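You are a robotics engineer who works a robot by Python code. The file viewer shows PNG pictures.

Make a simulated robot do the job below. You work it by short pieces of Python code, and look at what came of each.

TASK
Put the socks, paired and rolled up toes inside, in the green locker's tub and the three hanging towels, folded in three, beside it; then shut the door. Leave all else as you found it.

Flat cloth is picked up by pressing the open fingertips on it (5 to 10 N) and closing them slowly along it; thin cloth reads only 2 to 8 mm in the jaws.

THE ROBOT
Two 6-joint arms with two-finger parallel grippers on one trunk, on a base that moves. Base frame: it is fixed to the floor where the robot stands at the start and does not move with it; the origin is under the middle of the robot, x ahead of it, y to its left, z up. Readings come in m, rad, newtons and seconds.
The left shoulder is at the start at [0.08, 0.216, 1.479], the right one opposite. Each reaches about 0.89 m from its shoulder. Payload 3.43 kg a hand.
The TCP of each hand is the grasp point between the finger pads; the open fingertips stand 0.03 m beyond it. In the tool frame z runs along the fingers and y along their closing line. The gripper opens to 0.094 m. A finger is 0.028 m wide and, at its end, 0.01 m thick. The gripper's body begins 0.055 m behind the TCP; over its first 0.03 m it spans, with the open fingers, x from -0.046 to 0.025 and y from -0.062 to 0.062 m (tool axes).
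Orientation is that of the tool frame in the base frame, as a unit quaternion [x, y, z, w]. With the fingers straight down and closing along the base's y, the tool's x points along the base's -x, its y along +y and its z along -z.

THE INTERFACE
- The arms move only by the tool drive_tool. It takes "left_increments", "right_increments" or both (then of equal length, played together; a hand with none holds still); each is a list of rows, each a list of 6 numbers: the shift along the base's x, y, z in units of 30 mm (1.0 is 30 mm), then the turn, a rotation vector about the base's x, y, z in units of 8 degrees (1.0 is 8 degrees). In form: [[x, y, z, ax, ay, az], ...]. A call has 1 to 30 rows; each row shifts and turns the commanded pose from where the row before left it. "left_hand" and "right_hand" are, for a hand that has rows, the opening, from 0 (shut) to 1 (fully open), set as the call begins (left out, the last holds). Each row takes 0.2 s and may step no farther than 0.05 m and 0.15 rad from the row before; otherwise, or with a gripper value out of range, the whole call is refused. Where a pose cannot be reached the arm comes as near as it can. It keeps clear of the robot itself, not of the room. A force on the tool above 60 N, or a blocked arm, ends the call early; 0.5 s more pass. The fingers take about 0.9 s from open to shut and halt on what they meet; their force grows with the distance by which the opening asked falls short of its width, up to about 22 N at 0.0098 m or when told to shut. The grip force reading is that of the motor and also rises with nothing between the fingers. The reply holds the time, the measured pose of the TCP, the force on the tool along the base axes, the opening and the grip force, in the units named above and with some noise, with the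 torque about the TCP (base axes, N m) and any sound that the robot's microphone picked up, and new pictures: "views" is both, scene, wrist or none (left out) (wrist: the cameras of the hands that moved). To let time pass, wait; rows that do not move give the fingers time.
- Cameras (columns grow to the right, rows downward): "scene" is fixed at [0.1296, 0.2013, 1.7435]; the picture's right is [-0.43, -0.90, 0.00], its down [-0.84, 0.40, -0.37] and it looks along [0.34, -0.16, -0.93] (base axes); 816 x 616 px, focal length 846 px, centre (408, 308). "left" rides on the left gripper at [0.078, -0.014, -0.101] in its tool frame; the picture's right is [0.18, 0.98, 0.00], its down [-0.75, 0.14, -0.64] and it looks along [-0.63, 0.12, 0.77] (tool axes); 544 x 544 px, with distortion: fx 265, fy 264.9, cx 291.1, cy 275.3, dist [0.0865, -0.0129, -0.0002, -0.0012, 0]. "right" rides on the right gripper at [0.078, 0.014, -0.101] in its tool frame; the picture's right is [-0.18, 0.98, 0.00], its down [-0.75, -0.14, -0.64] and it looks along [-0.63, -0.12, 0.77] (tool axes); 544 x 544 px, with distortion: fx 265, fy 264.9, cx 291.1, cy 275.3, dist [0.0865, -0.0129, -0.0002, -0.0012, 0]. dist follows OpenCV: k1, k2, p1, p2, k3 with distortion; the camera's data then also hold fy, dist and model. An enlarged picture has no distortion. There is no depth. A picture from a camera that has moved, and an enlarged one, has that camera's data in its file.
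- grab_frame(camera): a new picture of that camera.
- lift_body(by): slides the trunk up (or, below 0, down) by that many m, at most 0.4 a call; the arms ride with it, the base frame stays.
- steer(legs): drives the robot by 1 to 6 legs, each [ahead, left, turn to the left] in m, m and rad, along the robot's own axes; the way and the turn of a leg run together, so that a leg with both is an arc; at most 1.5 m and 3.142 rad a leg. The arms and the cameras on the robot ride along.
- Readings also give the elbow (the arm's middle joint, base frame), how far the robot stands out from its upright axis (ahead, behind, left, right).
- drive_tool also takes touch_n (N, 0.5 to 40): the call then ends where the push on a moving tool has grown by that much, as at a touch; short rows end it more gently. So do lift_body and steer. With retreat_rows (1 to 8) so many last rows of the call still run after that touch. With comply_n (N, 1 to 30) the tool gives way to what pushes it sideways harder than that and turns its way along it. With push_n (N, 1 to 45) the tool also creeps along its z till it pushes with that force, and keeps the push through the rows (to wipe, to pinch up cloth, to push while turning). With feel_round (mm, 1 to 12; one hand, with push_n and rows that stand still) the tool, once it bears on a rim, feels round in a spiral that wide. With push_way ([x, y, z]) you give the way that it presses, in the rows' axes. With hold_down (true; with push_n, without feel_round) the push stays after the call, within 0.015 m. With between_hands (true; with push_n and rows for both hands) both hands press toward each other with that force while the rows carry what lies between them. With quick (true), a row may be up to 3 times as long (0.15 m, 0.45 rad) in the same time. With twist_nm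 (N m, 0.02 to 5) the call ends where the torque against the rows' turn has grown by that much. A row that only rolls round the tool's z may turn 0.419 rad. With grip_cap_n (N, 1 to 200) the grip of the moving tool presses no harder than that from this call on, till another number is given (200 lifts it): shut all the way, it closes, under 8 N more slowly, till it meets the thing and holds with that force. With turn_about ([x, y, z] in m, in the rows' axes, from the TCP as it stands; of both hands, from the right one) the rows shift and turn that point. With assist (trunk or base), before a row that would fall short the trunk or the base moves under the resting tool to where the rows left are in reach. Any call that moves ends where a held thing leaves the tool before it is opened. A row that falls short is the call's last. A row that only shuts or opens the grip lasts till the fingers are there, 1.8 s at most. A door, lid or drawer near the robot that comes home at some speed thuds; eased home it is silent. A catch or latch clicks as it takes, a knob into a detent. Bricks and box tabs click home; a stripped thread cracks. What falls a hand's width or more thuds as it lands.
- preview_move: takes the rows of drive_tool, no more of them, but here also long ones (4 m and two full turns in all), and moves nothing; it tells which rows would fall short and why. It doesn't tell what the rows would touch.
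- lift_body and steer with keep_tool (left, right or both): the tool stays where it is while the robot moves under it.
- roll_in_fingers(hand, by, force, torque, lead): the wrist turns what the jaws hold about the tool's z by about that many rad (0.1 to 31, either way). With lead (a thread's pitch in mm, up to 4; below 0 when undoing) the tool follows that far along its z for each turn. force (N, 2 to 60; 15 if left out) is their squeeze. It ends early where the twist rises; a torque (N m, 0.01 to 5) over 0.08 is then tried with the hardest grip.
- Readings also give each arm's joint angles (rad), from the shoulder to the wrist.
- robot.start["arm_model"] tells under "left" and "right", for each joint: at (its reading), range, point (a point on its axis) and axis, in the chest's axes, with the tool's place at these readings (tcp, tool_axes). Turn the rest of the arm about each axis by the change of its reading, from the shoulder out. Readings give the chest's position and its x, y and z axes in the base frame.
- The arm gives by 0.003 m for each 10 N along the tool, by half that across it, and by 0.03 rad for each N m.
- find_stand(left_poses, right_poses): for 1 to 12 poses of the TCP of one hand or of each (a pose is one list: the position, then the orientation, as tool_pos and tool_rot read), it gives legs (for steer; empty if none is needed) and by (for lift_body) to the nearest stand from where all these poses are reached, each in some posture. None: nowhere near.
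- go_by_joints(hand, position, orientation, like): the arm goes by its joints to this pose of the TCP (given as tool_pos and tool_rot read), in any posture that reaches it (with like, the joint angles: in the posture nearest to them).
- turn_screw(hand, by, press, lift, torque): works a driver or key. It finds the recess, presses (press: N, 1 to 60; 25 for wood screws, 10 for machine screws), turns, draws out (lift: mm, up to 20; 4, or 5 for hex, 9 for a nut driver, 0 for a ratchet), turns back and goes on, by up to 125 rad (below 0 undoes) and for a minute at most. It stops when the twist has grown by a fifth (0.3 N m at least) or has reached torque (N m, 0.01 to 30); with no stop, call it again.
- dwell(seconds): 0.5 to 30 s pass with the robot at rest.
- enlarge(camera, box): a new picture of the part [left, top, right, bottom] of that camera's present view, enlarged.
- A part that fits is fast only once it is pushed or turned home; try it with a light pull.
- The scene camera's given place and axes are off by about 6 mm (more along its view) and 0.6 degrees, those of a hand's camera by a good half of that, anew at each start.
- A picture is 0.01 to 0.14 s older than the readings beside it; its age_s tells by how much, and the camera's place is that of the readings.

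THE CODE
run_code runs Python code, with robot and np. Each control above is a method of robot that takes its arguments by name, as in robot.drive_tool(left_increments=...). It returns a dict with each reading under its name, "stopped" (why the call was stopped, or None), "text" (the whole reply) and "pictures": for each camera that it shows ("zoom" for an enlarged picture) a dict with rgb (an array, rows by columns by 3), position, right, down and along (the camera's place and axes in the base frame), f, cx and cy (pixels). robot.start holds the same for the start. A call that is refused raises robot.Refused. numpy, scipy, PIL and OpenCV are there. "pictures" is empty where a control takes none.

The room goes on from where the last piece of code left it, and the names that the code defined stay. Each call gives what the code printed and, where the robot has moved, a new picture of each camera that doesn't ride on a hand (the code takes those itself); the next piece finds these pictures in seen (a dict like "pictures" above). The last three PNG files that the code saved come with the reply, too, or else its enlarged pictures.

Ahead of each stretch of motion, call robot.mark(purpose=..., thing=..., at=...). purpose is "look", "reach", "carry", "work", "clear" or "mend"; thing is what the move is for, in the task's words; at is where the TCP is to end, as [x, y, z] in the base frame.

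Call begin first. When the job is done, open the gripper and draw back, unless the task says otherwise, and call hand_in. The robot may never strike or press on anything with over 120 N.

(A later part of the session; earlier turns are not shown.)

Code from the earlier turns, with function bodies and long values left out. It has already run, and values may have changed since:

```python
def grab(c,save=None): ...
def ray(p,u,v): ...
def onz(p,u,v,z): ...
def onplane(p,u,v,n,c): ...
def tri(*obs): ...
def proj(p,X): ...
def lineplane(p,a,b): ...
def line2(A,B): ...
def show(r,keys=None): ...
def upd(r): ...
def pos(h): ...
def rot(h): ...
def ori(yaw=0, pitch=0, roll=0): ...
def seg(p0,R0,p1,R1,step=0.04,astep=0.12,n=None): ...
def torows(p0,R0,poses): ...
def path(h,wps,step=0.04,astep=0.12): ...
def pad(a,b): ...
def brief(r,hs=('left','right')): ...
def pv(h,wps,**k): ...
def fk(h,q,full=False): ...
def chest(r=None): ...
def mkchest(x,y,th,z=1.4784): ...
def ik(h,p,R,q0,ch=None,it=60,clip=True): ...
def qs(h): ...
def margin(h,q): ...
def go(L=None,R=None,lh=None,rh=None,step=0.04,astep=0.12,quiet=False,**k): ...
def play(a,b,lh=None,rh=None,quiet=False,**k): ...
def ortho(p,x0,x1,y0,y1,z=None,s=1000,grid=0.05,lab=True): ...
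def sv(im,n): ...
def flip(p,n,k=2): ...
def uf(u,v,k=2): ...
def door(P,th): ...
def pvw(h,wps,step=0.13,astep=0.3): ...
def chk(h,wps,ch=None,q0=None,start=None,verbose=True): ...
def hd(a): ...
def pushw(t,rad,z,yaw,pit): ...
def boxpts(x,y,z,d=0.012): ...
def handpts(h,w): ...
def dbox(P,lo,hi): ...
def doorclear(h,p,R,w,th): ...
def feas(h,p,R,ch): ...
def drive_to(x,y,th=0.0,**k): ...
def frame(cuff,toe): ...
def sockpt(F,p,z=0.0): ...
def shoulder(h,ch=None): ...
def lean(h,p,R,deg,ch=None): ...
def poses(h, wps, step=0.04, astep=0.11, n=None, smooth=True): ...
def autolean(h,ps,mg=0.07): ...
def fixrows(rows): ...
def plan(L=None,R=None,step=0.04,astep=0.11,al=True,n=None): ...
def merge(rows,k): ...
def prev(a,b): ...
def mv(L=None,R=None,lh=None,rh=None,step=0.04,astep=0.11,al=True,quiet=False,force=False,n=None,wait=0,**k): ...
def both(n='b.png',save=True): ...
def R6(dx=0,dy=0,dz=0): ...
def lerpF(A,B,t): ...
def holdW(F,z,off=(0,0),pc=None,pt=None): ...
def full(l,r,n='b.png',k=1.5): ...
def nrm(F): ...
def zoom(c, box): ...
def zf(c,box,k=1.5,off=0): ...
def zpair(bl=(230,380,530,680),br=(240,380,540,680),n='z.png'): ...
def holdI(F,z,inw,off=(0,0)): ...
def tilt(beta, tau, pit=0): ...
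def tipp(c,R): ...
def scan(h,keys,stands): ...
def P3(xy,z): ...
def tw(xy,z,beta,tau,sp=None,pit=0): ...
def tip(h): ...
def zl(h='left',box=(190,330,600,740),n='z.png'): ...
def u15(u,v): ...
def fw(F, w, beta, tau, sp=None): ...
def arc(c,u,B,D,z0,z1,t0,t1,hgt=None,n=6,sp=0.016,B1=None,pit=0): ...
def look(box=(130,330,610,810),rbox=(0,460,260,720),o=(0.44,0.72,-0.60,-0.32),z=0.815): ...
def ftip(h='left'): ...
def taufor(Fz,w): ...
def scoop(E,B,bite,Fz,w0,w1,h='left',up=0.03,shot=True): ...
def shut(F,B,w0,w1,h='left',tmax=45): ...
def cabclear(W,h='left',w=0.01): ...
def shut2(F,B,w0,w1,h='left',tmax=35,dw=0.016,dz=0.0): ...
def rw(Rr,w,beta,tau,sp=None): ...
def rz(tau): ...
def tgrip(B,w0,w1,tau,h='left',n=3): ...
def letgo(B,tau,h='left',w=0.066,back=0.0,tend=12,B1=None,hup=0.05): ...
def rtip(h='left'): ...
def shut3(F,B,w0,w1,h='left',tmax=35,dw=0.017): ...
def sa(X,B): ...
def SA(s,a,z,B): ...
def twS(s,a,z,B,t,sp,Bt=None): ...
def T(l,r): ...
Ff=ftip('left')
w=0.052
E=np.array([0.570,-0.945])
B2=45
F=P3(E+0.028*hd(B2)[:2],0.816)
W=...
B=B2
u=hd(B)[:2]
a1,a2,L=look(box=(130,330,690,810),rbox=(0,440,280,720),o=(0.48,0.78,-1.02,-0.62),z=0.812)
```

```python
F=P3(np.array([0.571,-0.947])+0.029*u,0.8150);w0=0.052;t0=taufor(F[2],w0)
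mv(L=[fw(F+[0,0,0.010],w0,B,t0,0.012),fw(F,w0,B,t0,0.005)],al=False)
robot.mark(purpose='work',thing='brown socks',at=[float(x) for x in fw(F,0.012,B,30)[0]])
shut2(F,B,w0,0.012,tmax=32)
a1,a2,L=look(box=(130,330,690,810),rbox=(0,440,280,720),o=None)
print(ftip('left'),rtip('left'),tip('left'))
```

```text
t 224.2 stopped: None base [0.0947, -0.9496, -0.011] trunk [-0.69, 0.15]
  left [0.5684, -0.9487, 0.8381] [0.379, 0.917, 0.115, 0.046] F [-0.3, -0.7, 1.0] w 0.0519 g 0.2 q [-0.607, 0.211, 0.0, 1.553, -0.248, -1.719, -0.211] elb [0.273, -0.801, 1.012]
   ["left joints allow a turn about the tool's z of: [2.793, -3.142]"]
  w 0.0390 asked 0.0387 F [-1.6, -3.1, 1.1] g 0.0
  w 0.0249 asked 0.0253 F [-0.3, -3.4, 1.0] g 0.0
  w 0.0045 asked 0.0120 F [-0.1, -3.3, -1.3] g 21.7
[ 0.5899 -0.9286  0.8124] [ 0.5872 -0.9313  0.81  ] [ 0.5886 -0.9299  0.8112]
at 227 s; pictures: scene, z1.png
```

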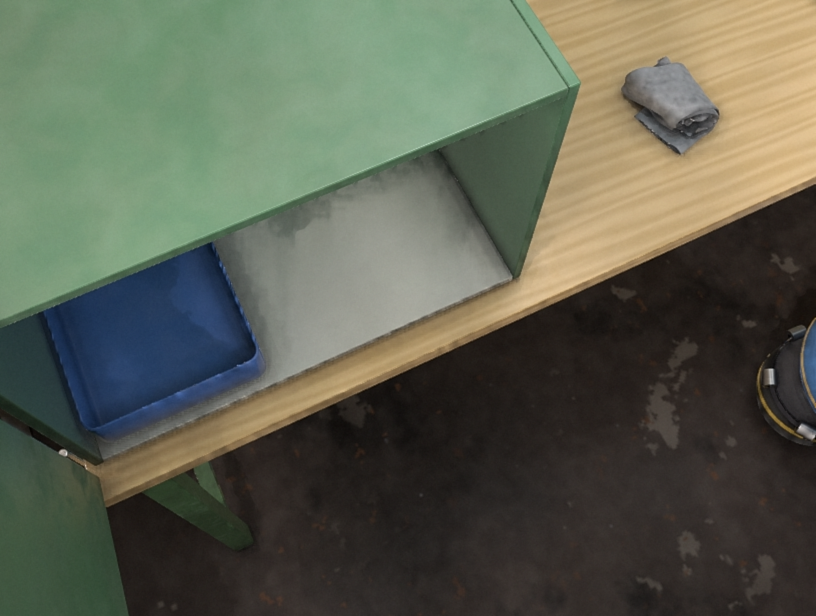

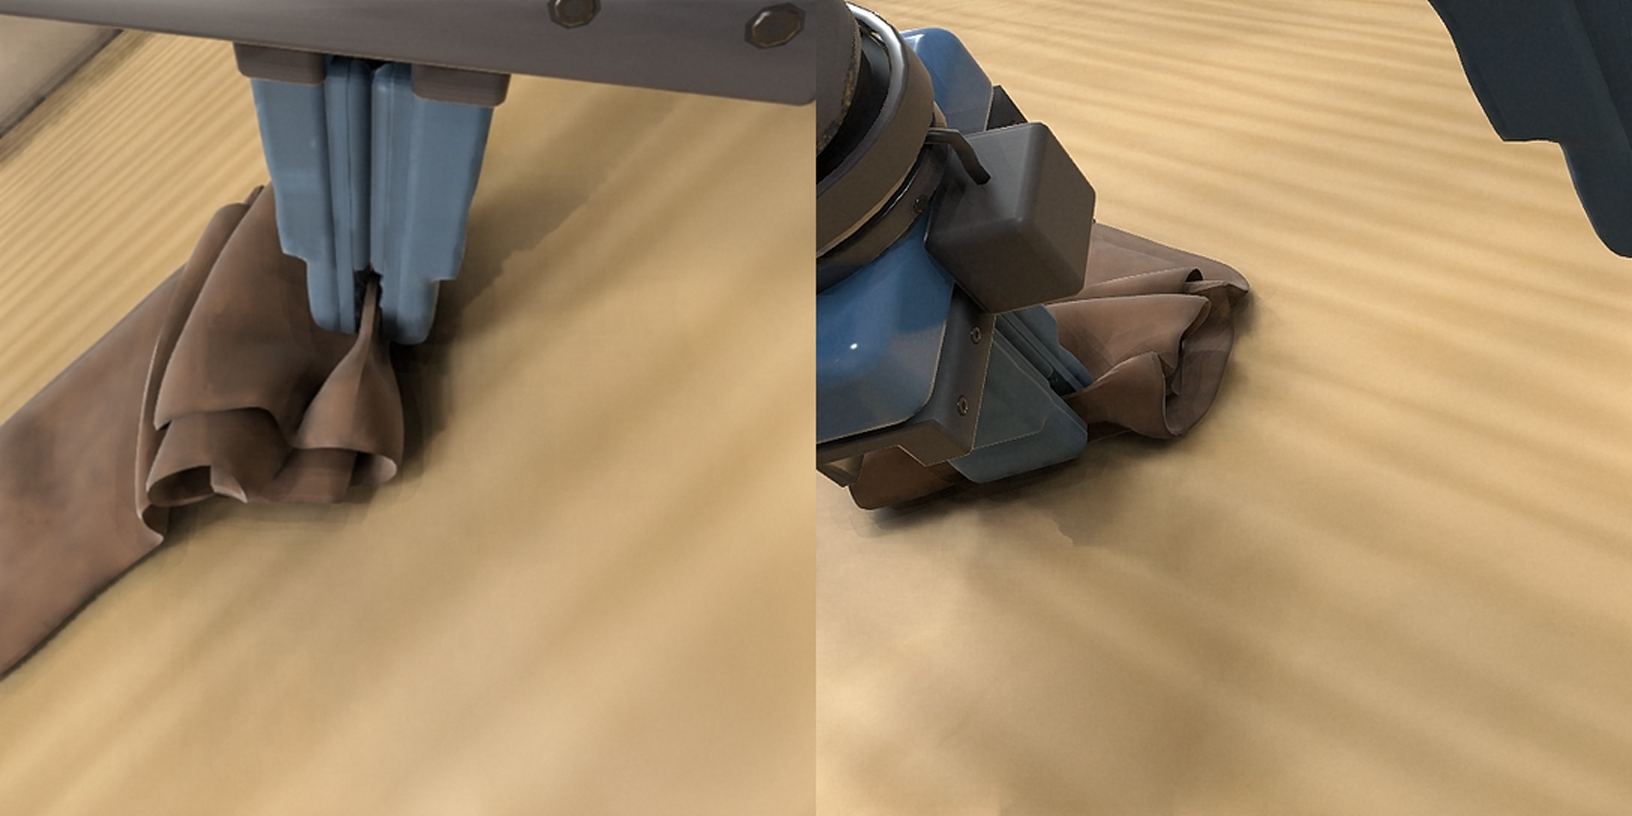

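```python
for p,uv,z in [(a1,(158,428),0.826),(a1,(150,495),0.82),(a1,(145,520),0.81),(a2,(1208-816,298),0.826),(a2,(1197-816,270),0.82)]:
    X=onz(p,*uf(*uv,1.5),z);print(X,sa(X,B))
print(sa(tip('left'),B))
c=tip('left')[:2];WA=arc(c,hd(59)[:2],45,0.092,0.811,0.823,32,-55,hgt=0.044,n=8,sp=0.014,B1=80)
q=chk('left',WA)
robot.mark(purpose='work',thing='brown socks',at=[float(x) for x in WA[-1][0]])
mv(L=WA[:5],al=False)
a1,a2,L=look(box=(130,330,690,810),rbox=(0,440,280,720),o=None)
```

```text
[ 0.5876 -0.8758  0.826 ] [-0.2038 -1.0348  0.826 ]
[ 0.5799 -0.8658  0.82  ] [-0.2022 -1.0223  0.82  ]
[ 0.586  -0.8558  0.81  ] [-0.1908 -1.0195  0.81  ]
[ 0.6357 -0.9417  0.826 ] [-0.2164 -1.1153  0.826 ]
[ 0.6525 -0.9082  0.82  ] [-0.1808 -1.1036  0.82  ]
[-0.2414 -1.0737  0.8112]
l [ 0.584 -0.935  0.855] err 0.0000 marg 0.26 j5 dq 0.11 ec 0.223 q [-0.6   0.23  1.56 -0.34 -1.75 -0.17] elb [ 0.28 -0.8   1.01] wr [ 0.54 -0.99  1.05]
l [ 0.593 -0.921  0.871] err 0.0000 marg 0.17 j5 dq 0.11 ec 0.241 q [-0.47  0.27  1.59 -0.12 -1.84 -0.19] elb [ 0.3  -0.8   1.02] wr [ 0.58 -0.94  1.07]
l [ 0.605 -0.903  0.88 ] err 0.0000 marg 0.11 j5 dq 0.11 ec 0.263 q [-0.33  0.31  1.57  0.1  -1.89 -0.19] elb [ 0.32 -0.78  1.02] wr [ 0.62 -0.89  1.08]
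l [ 0.617 -0.882  0.884] err 0.0000 marg 0.09 j5 dq 0.11 ec 0.287 q [-0.18  0.34  1.49  0.32 -1.91 -0.19] elb [ 0.34 -0.77  1.03] wr [ 0.65 -0.83  1.08]
l [ 0.627 -0.861  0.879] err 0.0000 marg 0.10 j5 dq 0.11 ec 0.311 q [-0.05  0.38  1.37  0.53 -1.9  -0.21] elb [ 0.35 -0.75  1.04] wr [ 0.67 -0.77  1.06]
l [ 0.636 -0.843  0.869] err 0.0000 marg 0.13 j5 dq 0.10 ec 0.334 q [ 0.06  0.42  1.19  0.72 -1.86 -0.25] elb [ 0.36 -0.73  1.04] wr [ 0.68 -0.71  1.02]
l [ 0.64  -0.83   0.853] err 0.0000 marg 0.18 j5 dq 0.13 ec 0.355 q [ 0.14  0.47  0.96  0.89 -1.8  -0.34] elb [ 0.38 -0.71  1.05] wr [ 0.68 -0.67  0.97]
l [ 0.64  -0.827  0.84 ] err 0.0000 marg 0.27 j5 dq 0.06 ec 0.360 q [ 0.16  0.44  0.97  0.91 -1.74 -0.32] elb [ 0.37 -0.71  1.05] wr [ 0.67 -0.66  0.96]
t 229.6 stopped: None base [0.0947, -0.9495, -0.011] trunk [-0.69, 0.15]
  left [0.6278, -0.861, 0.8789] [0.192, 0.945, -0.258, -0.052] F [-3.0, -2.1, 0.3] w 0.0041 g 22.3 q [-0.052, 0.38, 0.0, 1.368, 0.531, -1.895, -0.206] elb [0.35, -0.746, 1.036]
   ["left joints allow a turn about the tool's z of: [2.793, -3.142]"]
at 230 s; pictures: scene, z1.png
```

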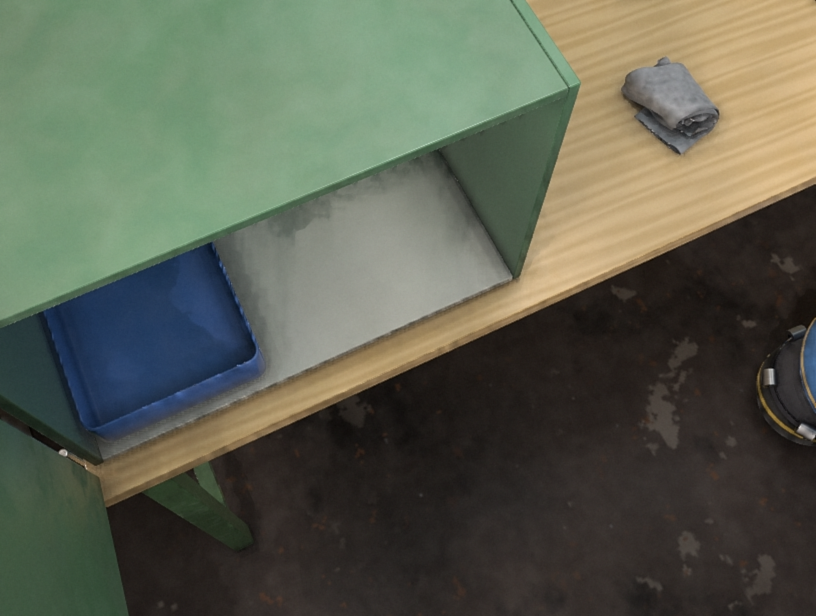

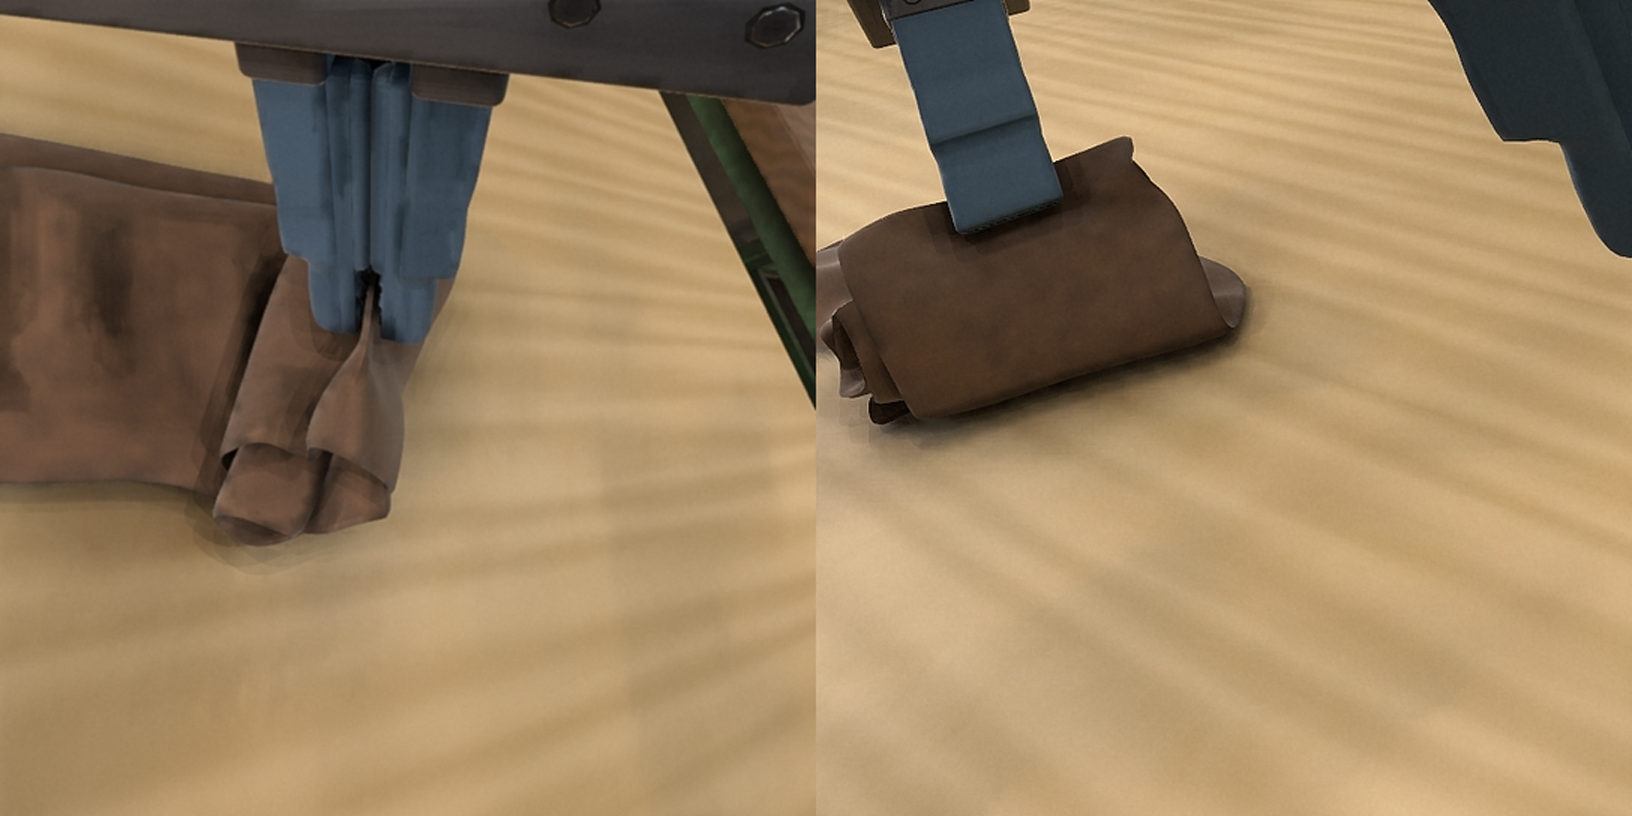

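```python
print(tip('left'))
W=[tw([0.626,-0.860],0.854,73,-44,0.012),tw([0.631,-0.843],0.848,79,-55,0.012),tw([0.633,-0.828],0.838,82,-58,0.012)]
q=chk('left',W)
mv(L=W,al=False)
a1,a2,L=look(box=(130,330,690,810),rbox=(0,400,280,680),o=(0.48,0.78,-1.0,-0.60),z=0.808)
```

```text
[ 0.6219 -0.875   0.8531]
l [ 0.632 -0.84   0.876] err 0.0000 marg 0.12 j5 dq 0.07 ec 0.329 q [ 0.07  0.4   1.24  0.75 -1.87 -0.22] elb [ 0.36 -0.72  1.04] wr [ 0.67 -0.7   1.02]
l [ 0.636 -0.819  0.865] err 0.0000 marg 0.16 j5 dq 0.08 ec 0.348 q [ 0.18  0.41  1.09  0.91 -1.82 -0.27] elb [ 0.36 -0.71  1.04] wr [ 0.67 -0.65  0.98]
l [ 0.637 -0.803  0.854] err 0.0000 marg 0.21 j5 dq 0.08 ec 0.363 q [ 0.22  0.42  1.01  0.95 -1.79 -0.31] elb [ 0.36 -0.7   1.04] wr [ 0.66 -0.63  0.96]
t 231.2 stopped: None base [0.0947, -0.9496, -0.011] trunk [-0.69, 0.15]
  left [0.636, -0.8026, 0.8533] [0.063, 0.873, -0.482, -0.033] F [-4.1, -0.4, -0.4] w 0.004 g 21.9 q [0.223, 0.415, 0.0, 1.019, 0.949, -1.792, -0.314] elb [0.357, -0.697, 1.042]
   ["left joints allow a turn about the tool's z of: [2.618, -3.316]"]
at 231 s; pictures: scene, z1.png, o1.png
```

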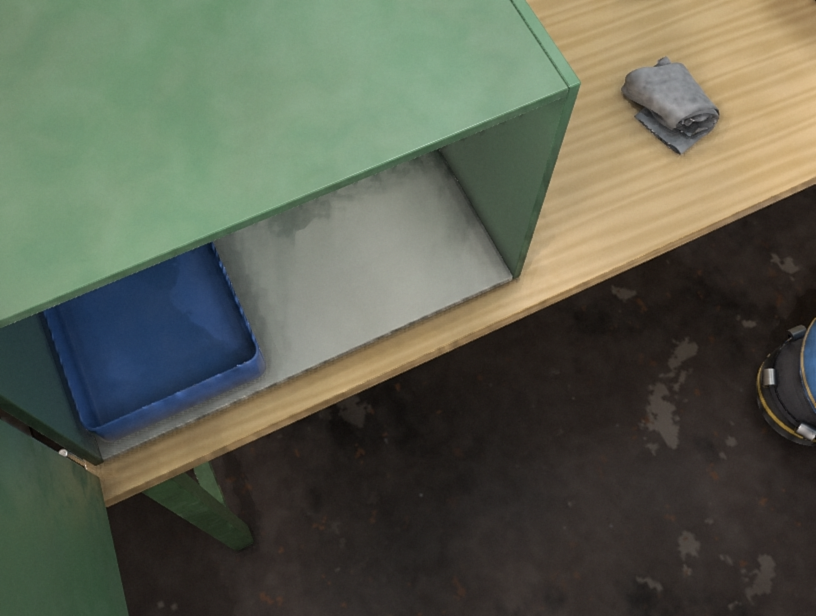

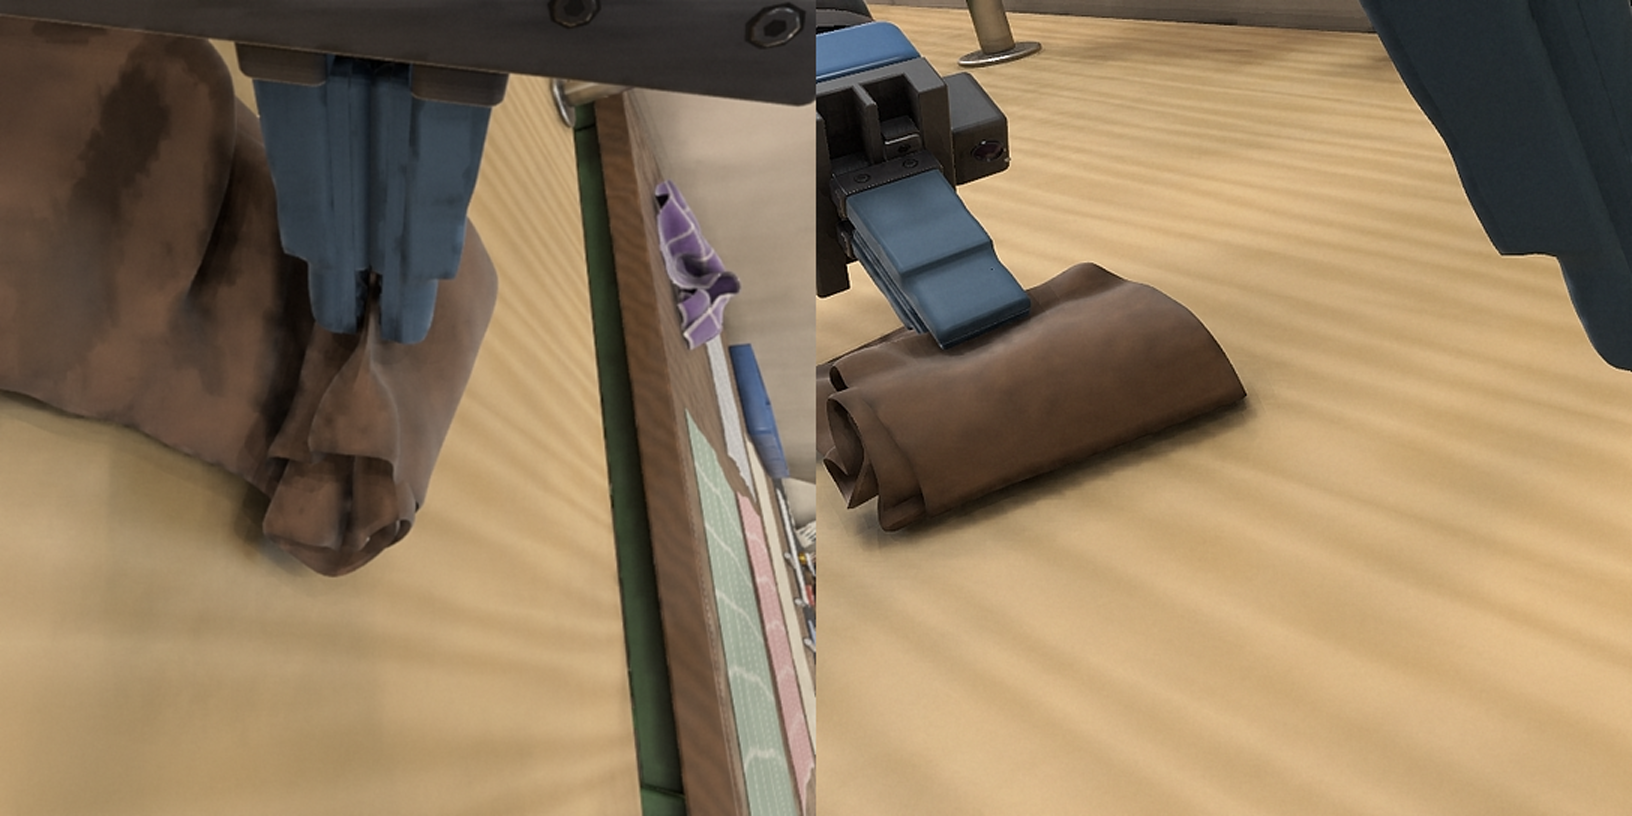

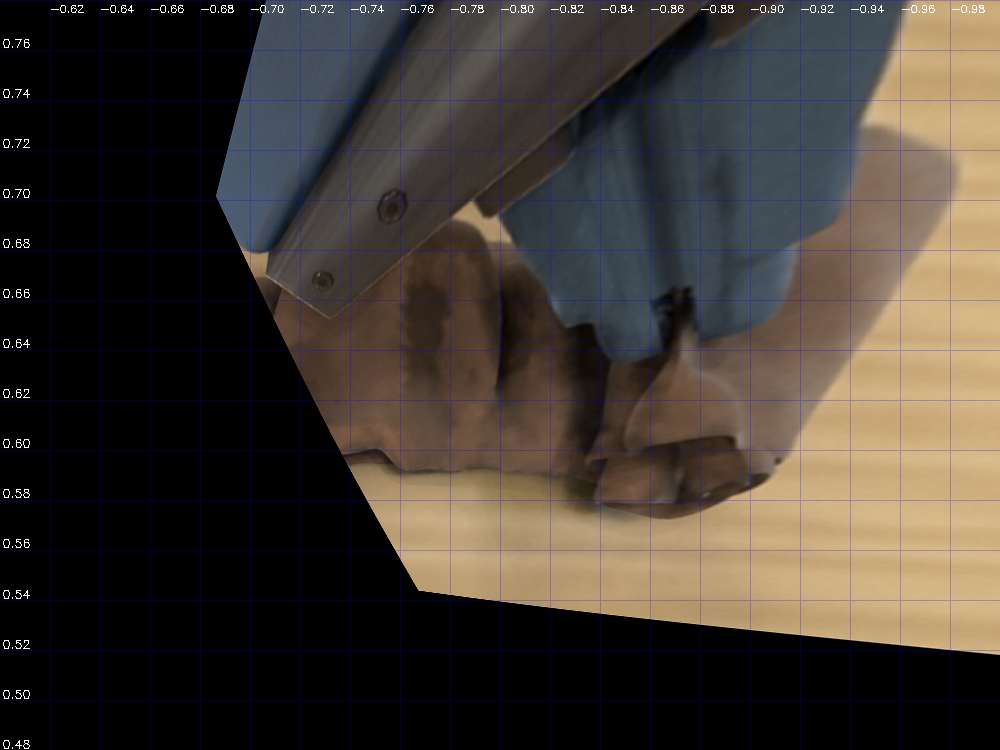

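```python
W=[tw([0.634,-0.815],0.829,85,-56,0.01),tw([0.634,-0.806],0.821,88,-53,0.008)]
mv(L=W,al=False)
B=88;u=hd(B)[:2]
a1,a2,L=look(box=(130,330,690,810),rbox=(0,400,280,680),o=None)
import shutil;shutil.copy('z1.png','z0.png')
Ff=ftip('left')
mv(L=[fw(Ff,0.056,B,-48)],lh=0.056/0.094,al=False,n=2)
a1,a2,L=look(box=(130,330,690,810),rbox=(0,400,280,680),o=None)
print(ftip('left'),rtip('left'))
```

```text
t 232.2 stopped: None base [0.0946, -0.9496, -0.011] trunk [-0.69, 0.15]
  left [0.6357, -0.7822, 0.8394] [0.018, 0.894, -0.448, -0.009] F [-3.2, -0.7, -0.1] w 0.004 g 22.1 q [0.258, 0.367, 0.0, 1.096, 0.892, -1.735, -0.264] elb [0.34, -0.695, 1.034]
   ["left joints allow a turn about the tool's z of: [2.618, -3.142]"]
t 233.3 stopped: None base [0.0947, -0.9495, -0.011] trunk [-0.69, 0.15]
  left [0.634, -0.8013, 0.8607] [0.014, 0.914, -0.405, -0.007] F [-4.7, -1.3, 0.5] w 0.0559 g 0.1 q [0.194, 0.312, 0.0, 1.292, 0.826, -1.754, -0.122] elb [0.326, -0.709, 1.025]
   ["left joints allow a turn about the tool's z of: [2.793, -3.142]"]
[ 0.6338 -0.8047  0.8198] [ 0.6327 -0.8423  0.8613]
at 233 s; pictures: scene, z0.png, z1.png
```

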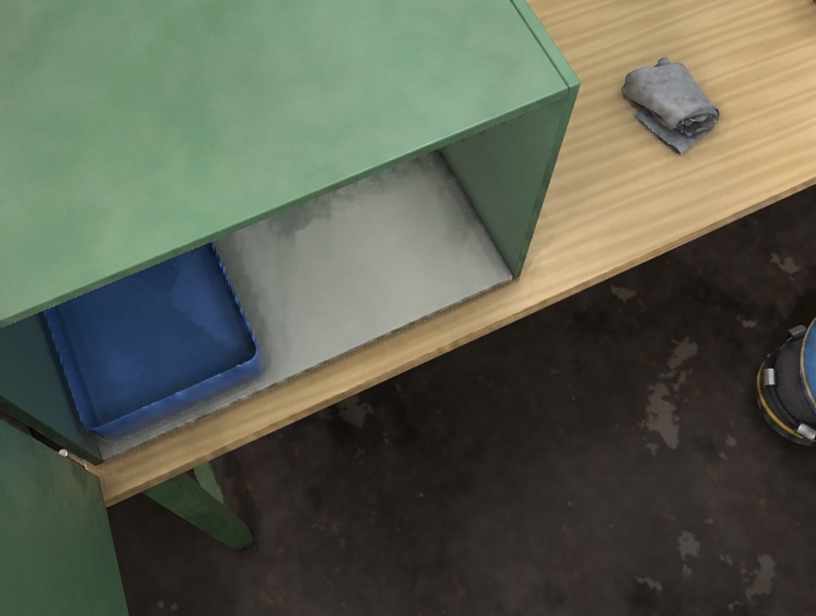

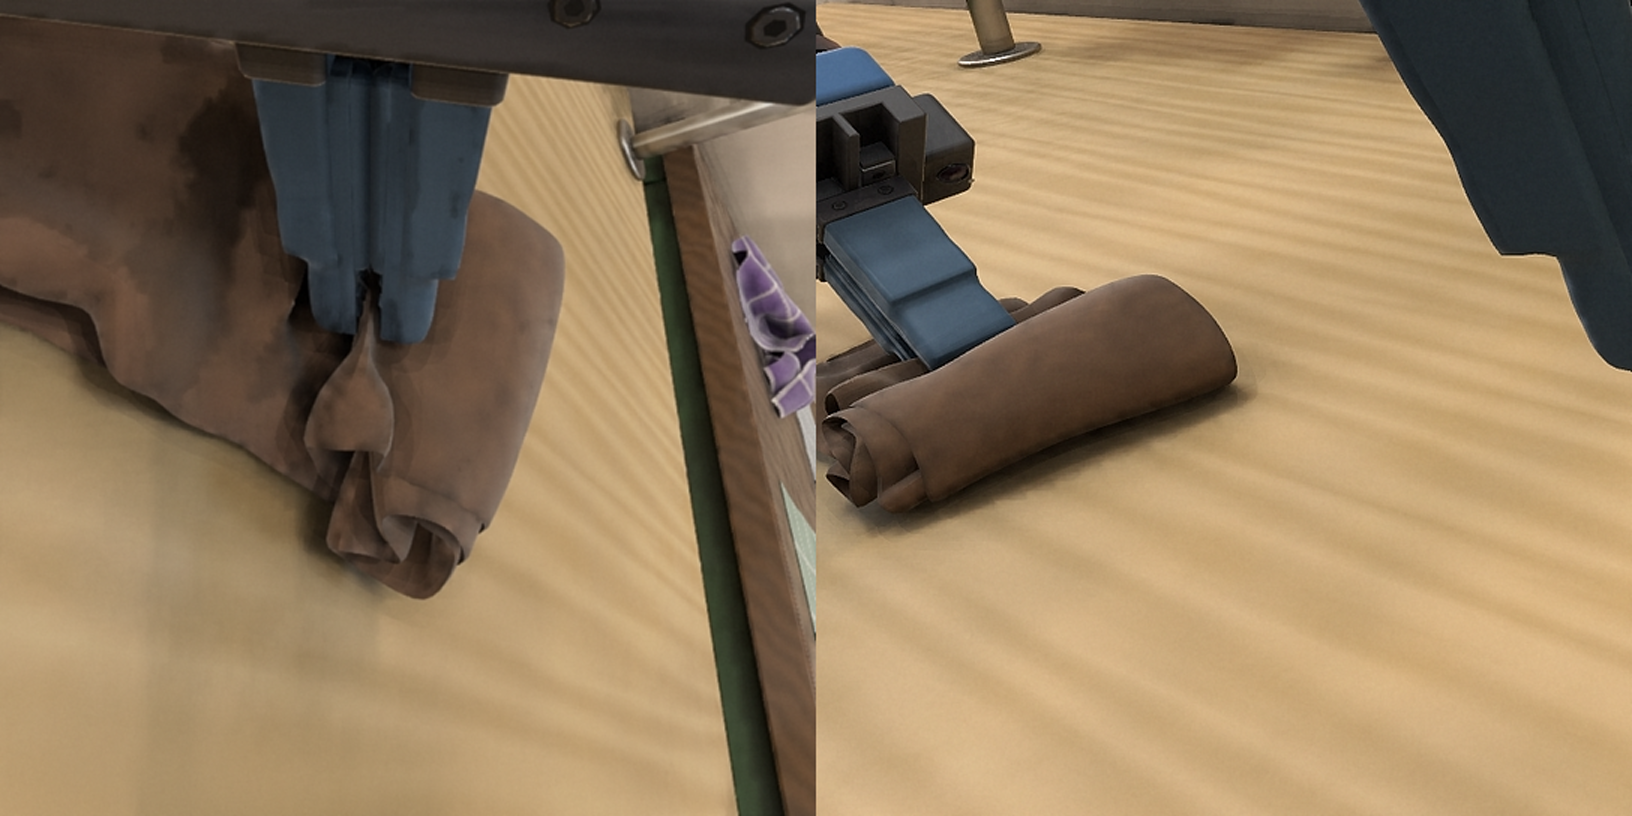

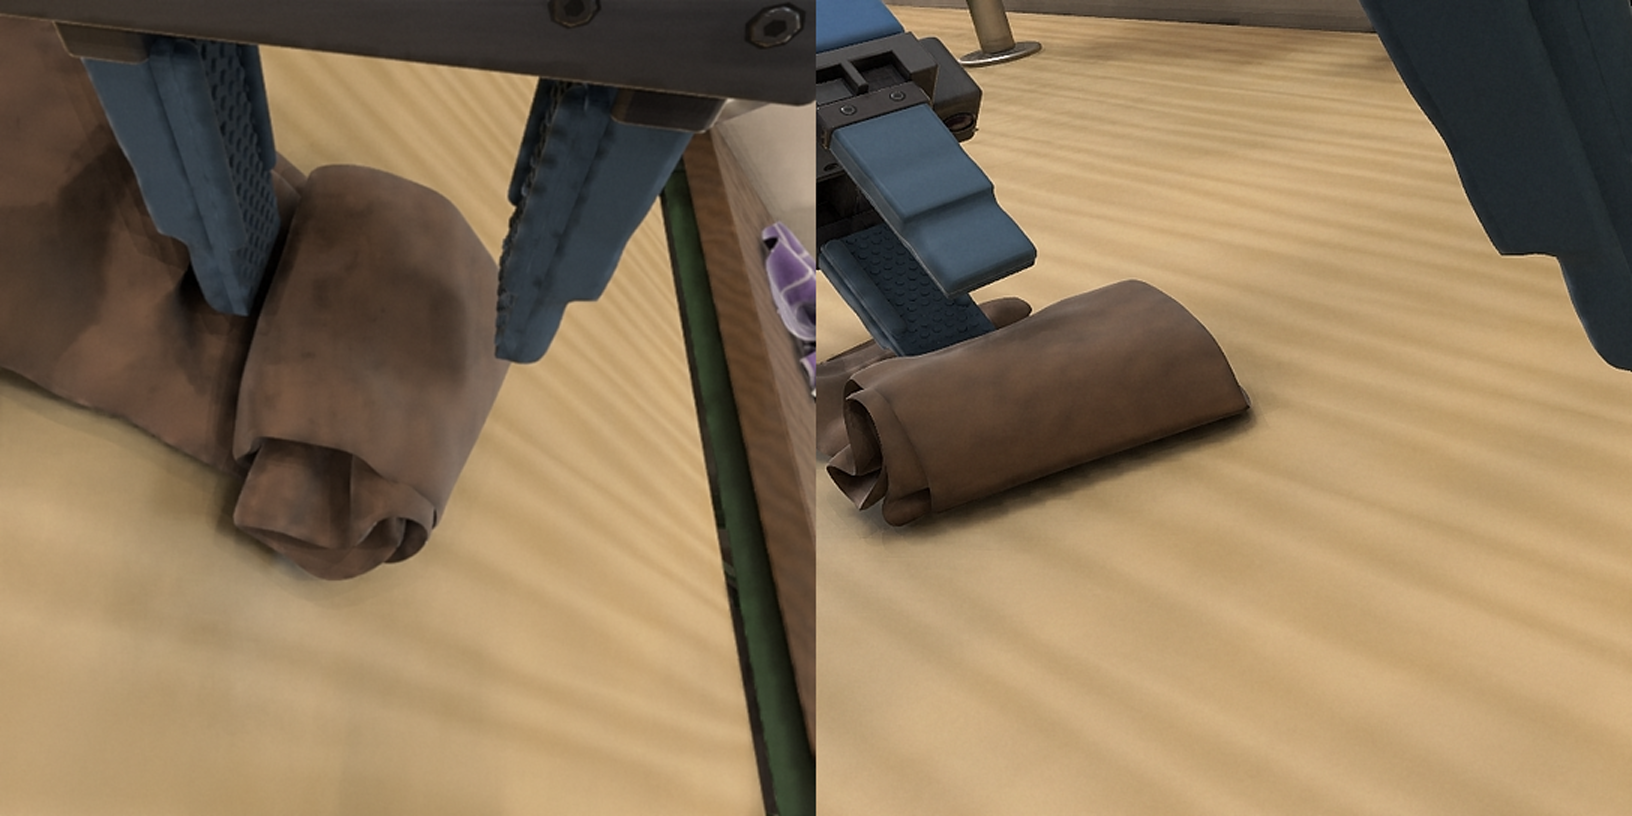

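```python
Rr=[onz(a2,*uf(r[0]-816,r[1],1.5),0.805) for r in [(935,511),(1248,408)]];print(Rr)
d=Rr[1]-Rr[0];print('heading',np.degrees(np.arctan2(d[1],d[0]))+90)
for n,l,r in [('outer top front',(312,172),(1125,282)),('inner top front',(258,438),(850,380)),('inner rear',(437,520),(930,490)),('core tip',(237,520),(828,465))]:
    X,e=T(l,r);print(n,X,e)
E=(Rr[0]+Rr[1])[:2]/2;print(E)
```

```text
[array([ 0.5851, -0.8647,  0.805 ]), array([ 0.6623, -0.9165,  0.805 ])]
heading 56.11635872916147
outer top front [ 0.6807 -0.813   0.8241] [0.0076, 0.0076]
inner top front [ 0.593  -0.8068  0.837 ] [0.0018, 0.0018]
inner rear [ 0.5883 -0.8782  0.8219] [0.0076, 0.0076]
core tip [ 0.5789 -0.8193  0.8178] [0.0012, 0.0012]
[ 0.6237 -0.8906]
at 233 s; pictures: none, as the robot has not moved
```

```python
Ff=ftip('left');w=0.062
B2=62;F=P3(np.array([0.622,-0.889])+0.036*hd(B2)[:2],0.815)
W=[fw(Ff+P3(0.004*u,0.012),w,B-3,-40,0.012),fw(Ff+P3(0.0*u,0.034),w,80,-22,0.015),fw(P3(F[:2]+0.015*hd(B2)[:2],0.862),w,70,-3,0.018),fw(P3(F[:2]-0.003*hd(B2)[:2],0.856),w,B2,10,0.015)]
robot.mark(purpose='reach',thing='brown socks',at=[float(x) for x in fw(F,w,B2,13)[0]])
mv(L=W,lh=w/0.094,al=False)
B=B2;u=hd(B)[:2]
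a1,a2,L=look(box=(100,330,690,810),rbox=(0,400,280,680),o=(0.50,0.78,-0.98,-0.58),z=0.812)
print(ftip('left'),rtip('left'))
```

```text
t 235.8 stopped: None base [0.0946, -0.9496, -0.011] trunk [-0.69, 0.15]
  left [0.6212, -0.8916, 0.8807] [0.24, 0.967, 0.082, 0.022] F [1.6, -2.1, -2.8] w 0.0619 g 0.0 q [-0.407, 0.314, 0.0, 1.552, -0.176, -1.847, -0.122] elb [0.316, -0.795, 1.026]
   ["left joints allow a turn about the tool's z of: [2.793, -3.142]"]
[ 0.6379 -0.8602  0.8564] [ 0.6094 -0.9141  0.8459]
at 236 s; pictures: scene, z1.png, o1.png
```

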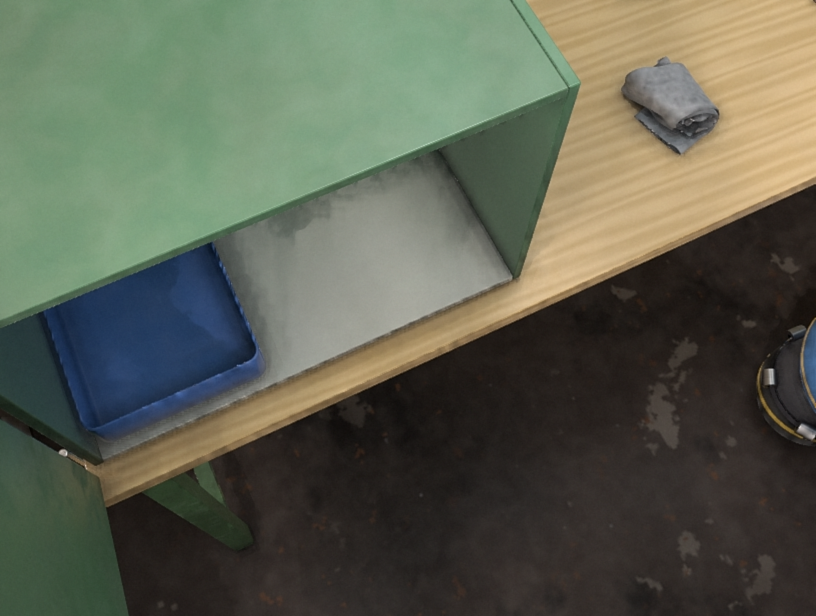

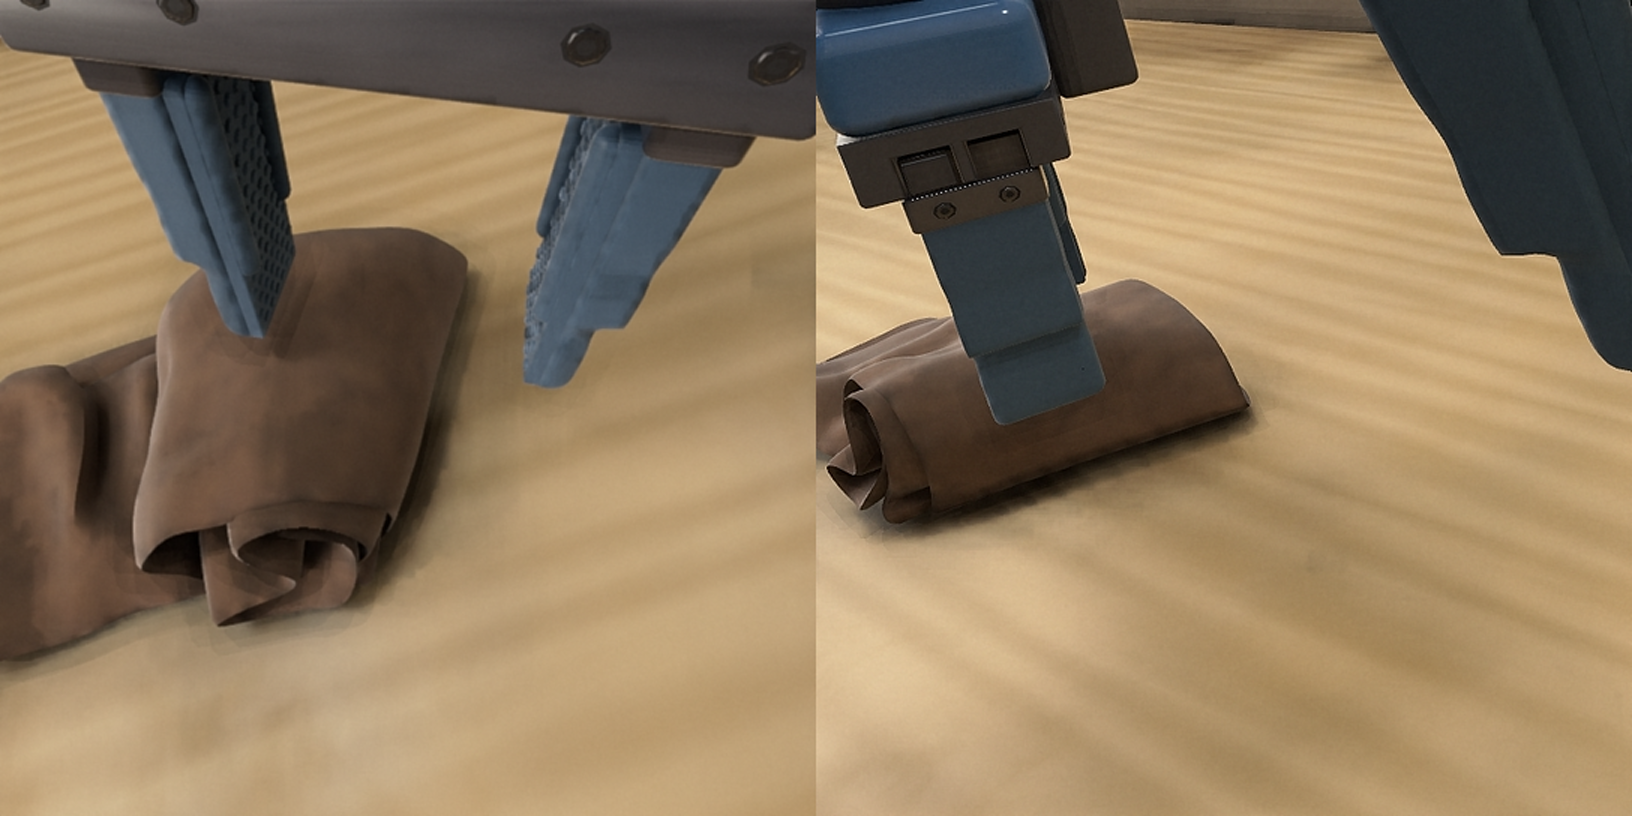

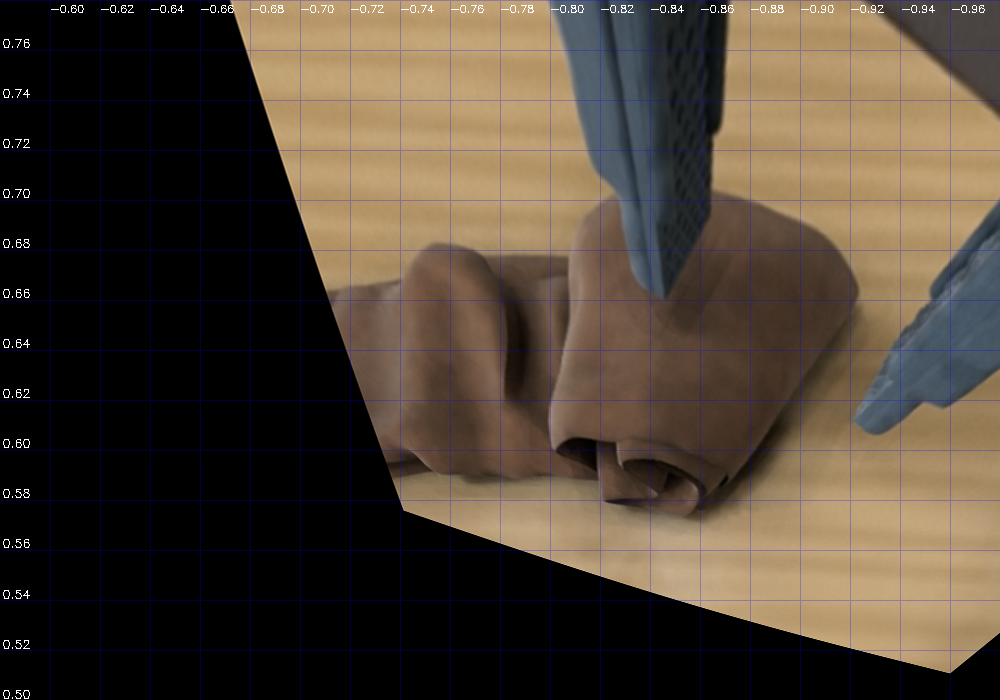

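```python
F=P3(np.array([0.619,-0.887])+0.040*u,0.8160);w0=0.062;t0=taufor(F[2],w0)
mv(L=[fw(F+P3(-0.003*u,0.012),w0,B,t0,0.012),fw(F,w0,B,t0,0.005)],al=False)
robot.mark(purpose='work',thing='brown socks',at=[float(x) for x in fw(F,0.014,B,30)[0]])
shut2(F,B,w0,0.014,tmax=32)
a1,a2,L=look(box=(100,330,690,810),rbox=(0,400,280,680),o=None)
print(ftip('left'),rtip('left'),tip('left'))
```

```text
t 237.3 stopped: None base [0.0947, -0.9496, -0.011] trunk [-0.69, 0.15]
  left [0.6203, -0.8847, 0.8392] [0.244, 0.963, 0.108, 0.025] F [0.6, -1.8, 2.0] w 0.0619 g 0.0 q [-0.415, 0.291, 0.0, 1.449, -0.223, -1.723, -0.108] elb [0.309, -0.793, 1.022]
   ["left joints allow a turn about the tool's z of: [2.793, -2.967]"]
  w 0.0459 asked 0.0460 F [-2.2, -1.8, -0.9] g 0.1
  w 0.0304 asked 0.0300 F [-1.9, -4.3, 0.7] g 1.1
  w 0.0106 asked 0.0140 F [1.6, -1.6, 0.0] g 19.0
[ 0.6376 -0.8522  0.8146] [ 0.6334 -0.8601  0.8089] [ 0.6355 -0.8561  0.8118]
at 241 s; pictures: scene, z1.png
```

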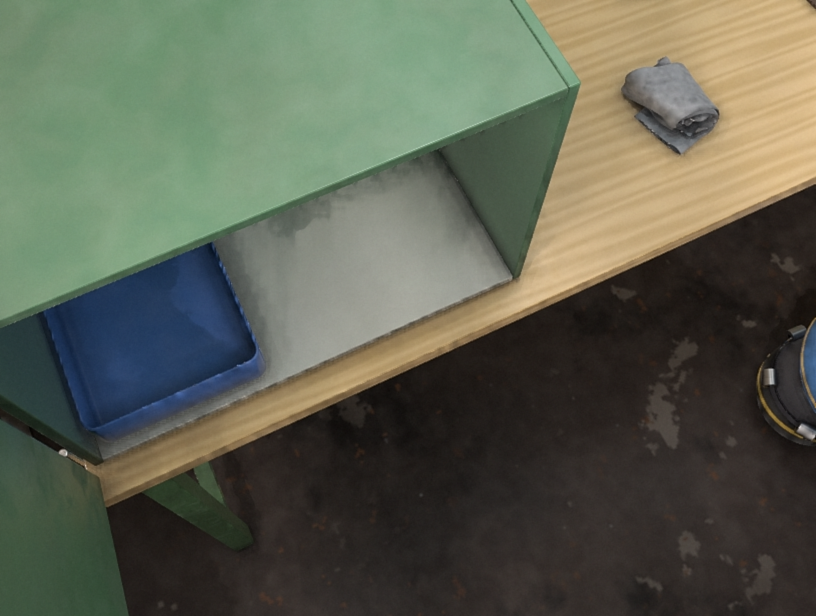

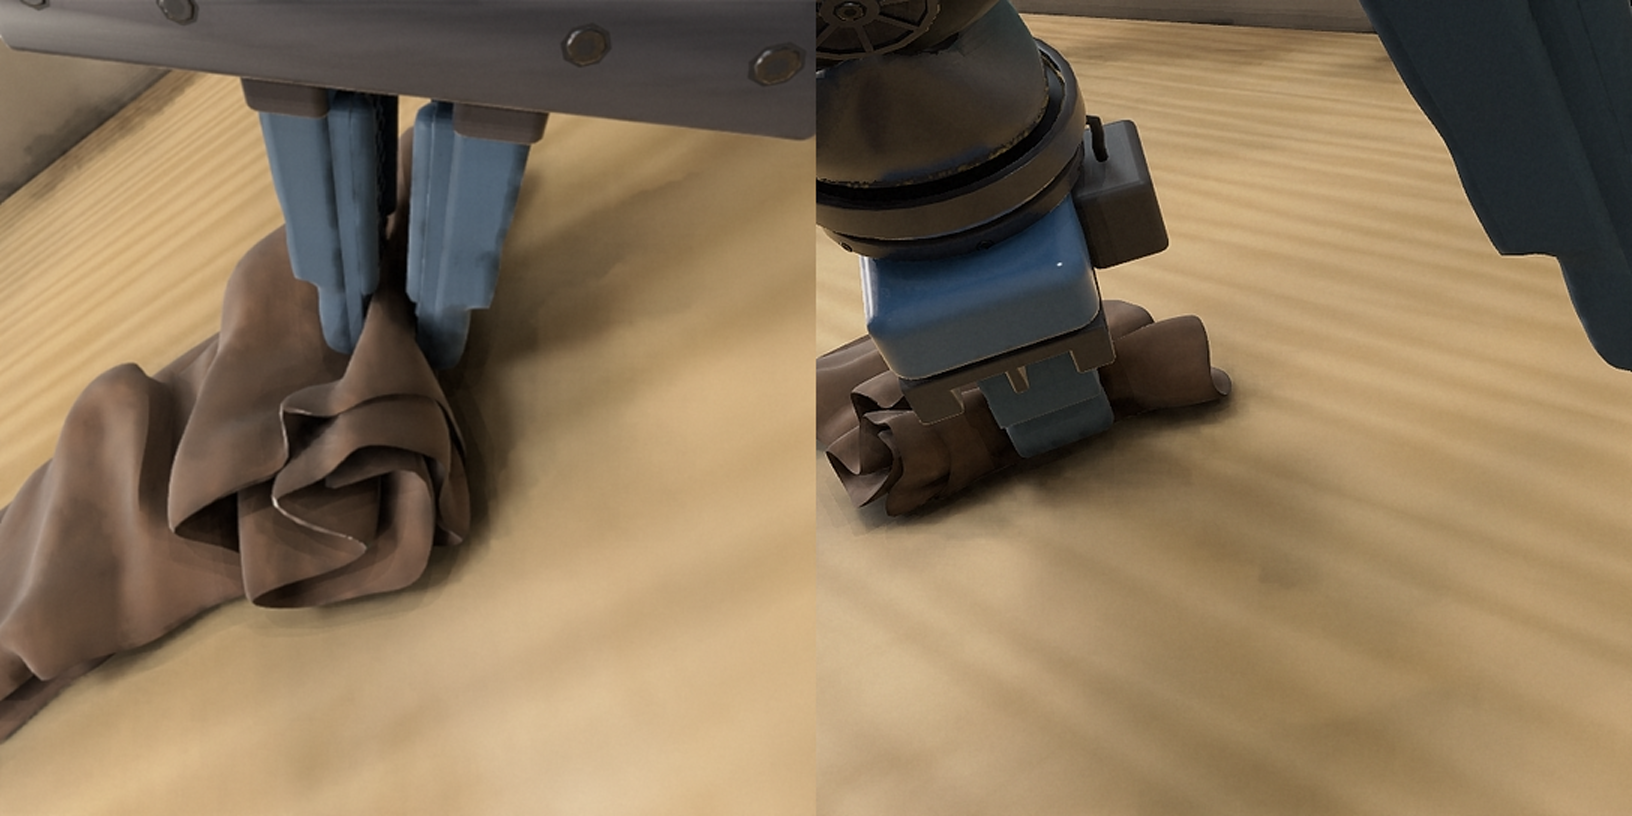

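```python
W=[tw([0.636,-0.853],0.830,66,18,0.016),tw([0.636,-0.842],0.848,71,3,0.016),tw([0.636,-0.822],0.858,77,-15,0.016),tw([0.636,-0.800],0.858,84,-33,0.016),tw([0.636,-0.780],0.852,90,-47,0.014),tw([0.636,-0.764],0.842,95,-57,0.012)]
robot.mark(purpose='work',thing='brown socks',at=[float(x) for x in W[-1][0]])
mv(L=W,al=False)
a1,a2,L=look(box=(100,330,690,810),rbox=(0,400,240,640),o=(0.50,0.78,-0.98,-0.58),z=0.808)
```

```text
t 244.8 stopped: None base [0.0947, -0.9495, -0.011] trunk [-0.69, 0.15]
  left [0.6335, -0.7383, 0.8567] [-0.036, 0.876, -0.48, 0.023] F [-3.1, -0.4, -1.7] w 0.0092 g 15.3 q [0.379, 0.337, 0.0, 1.157, 0.97, -1.763, -0.225] elb [0.326, -0.68, 1.029]
   ["left joints allow a turn about the tool's z of: [2.793, -3.142]"]
at 245 s; pictures: scene, z1.png, o1.png
```

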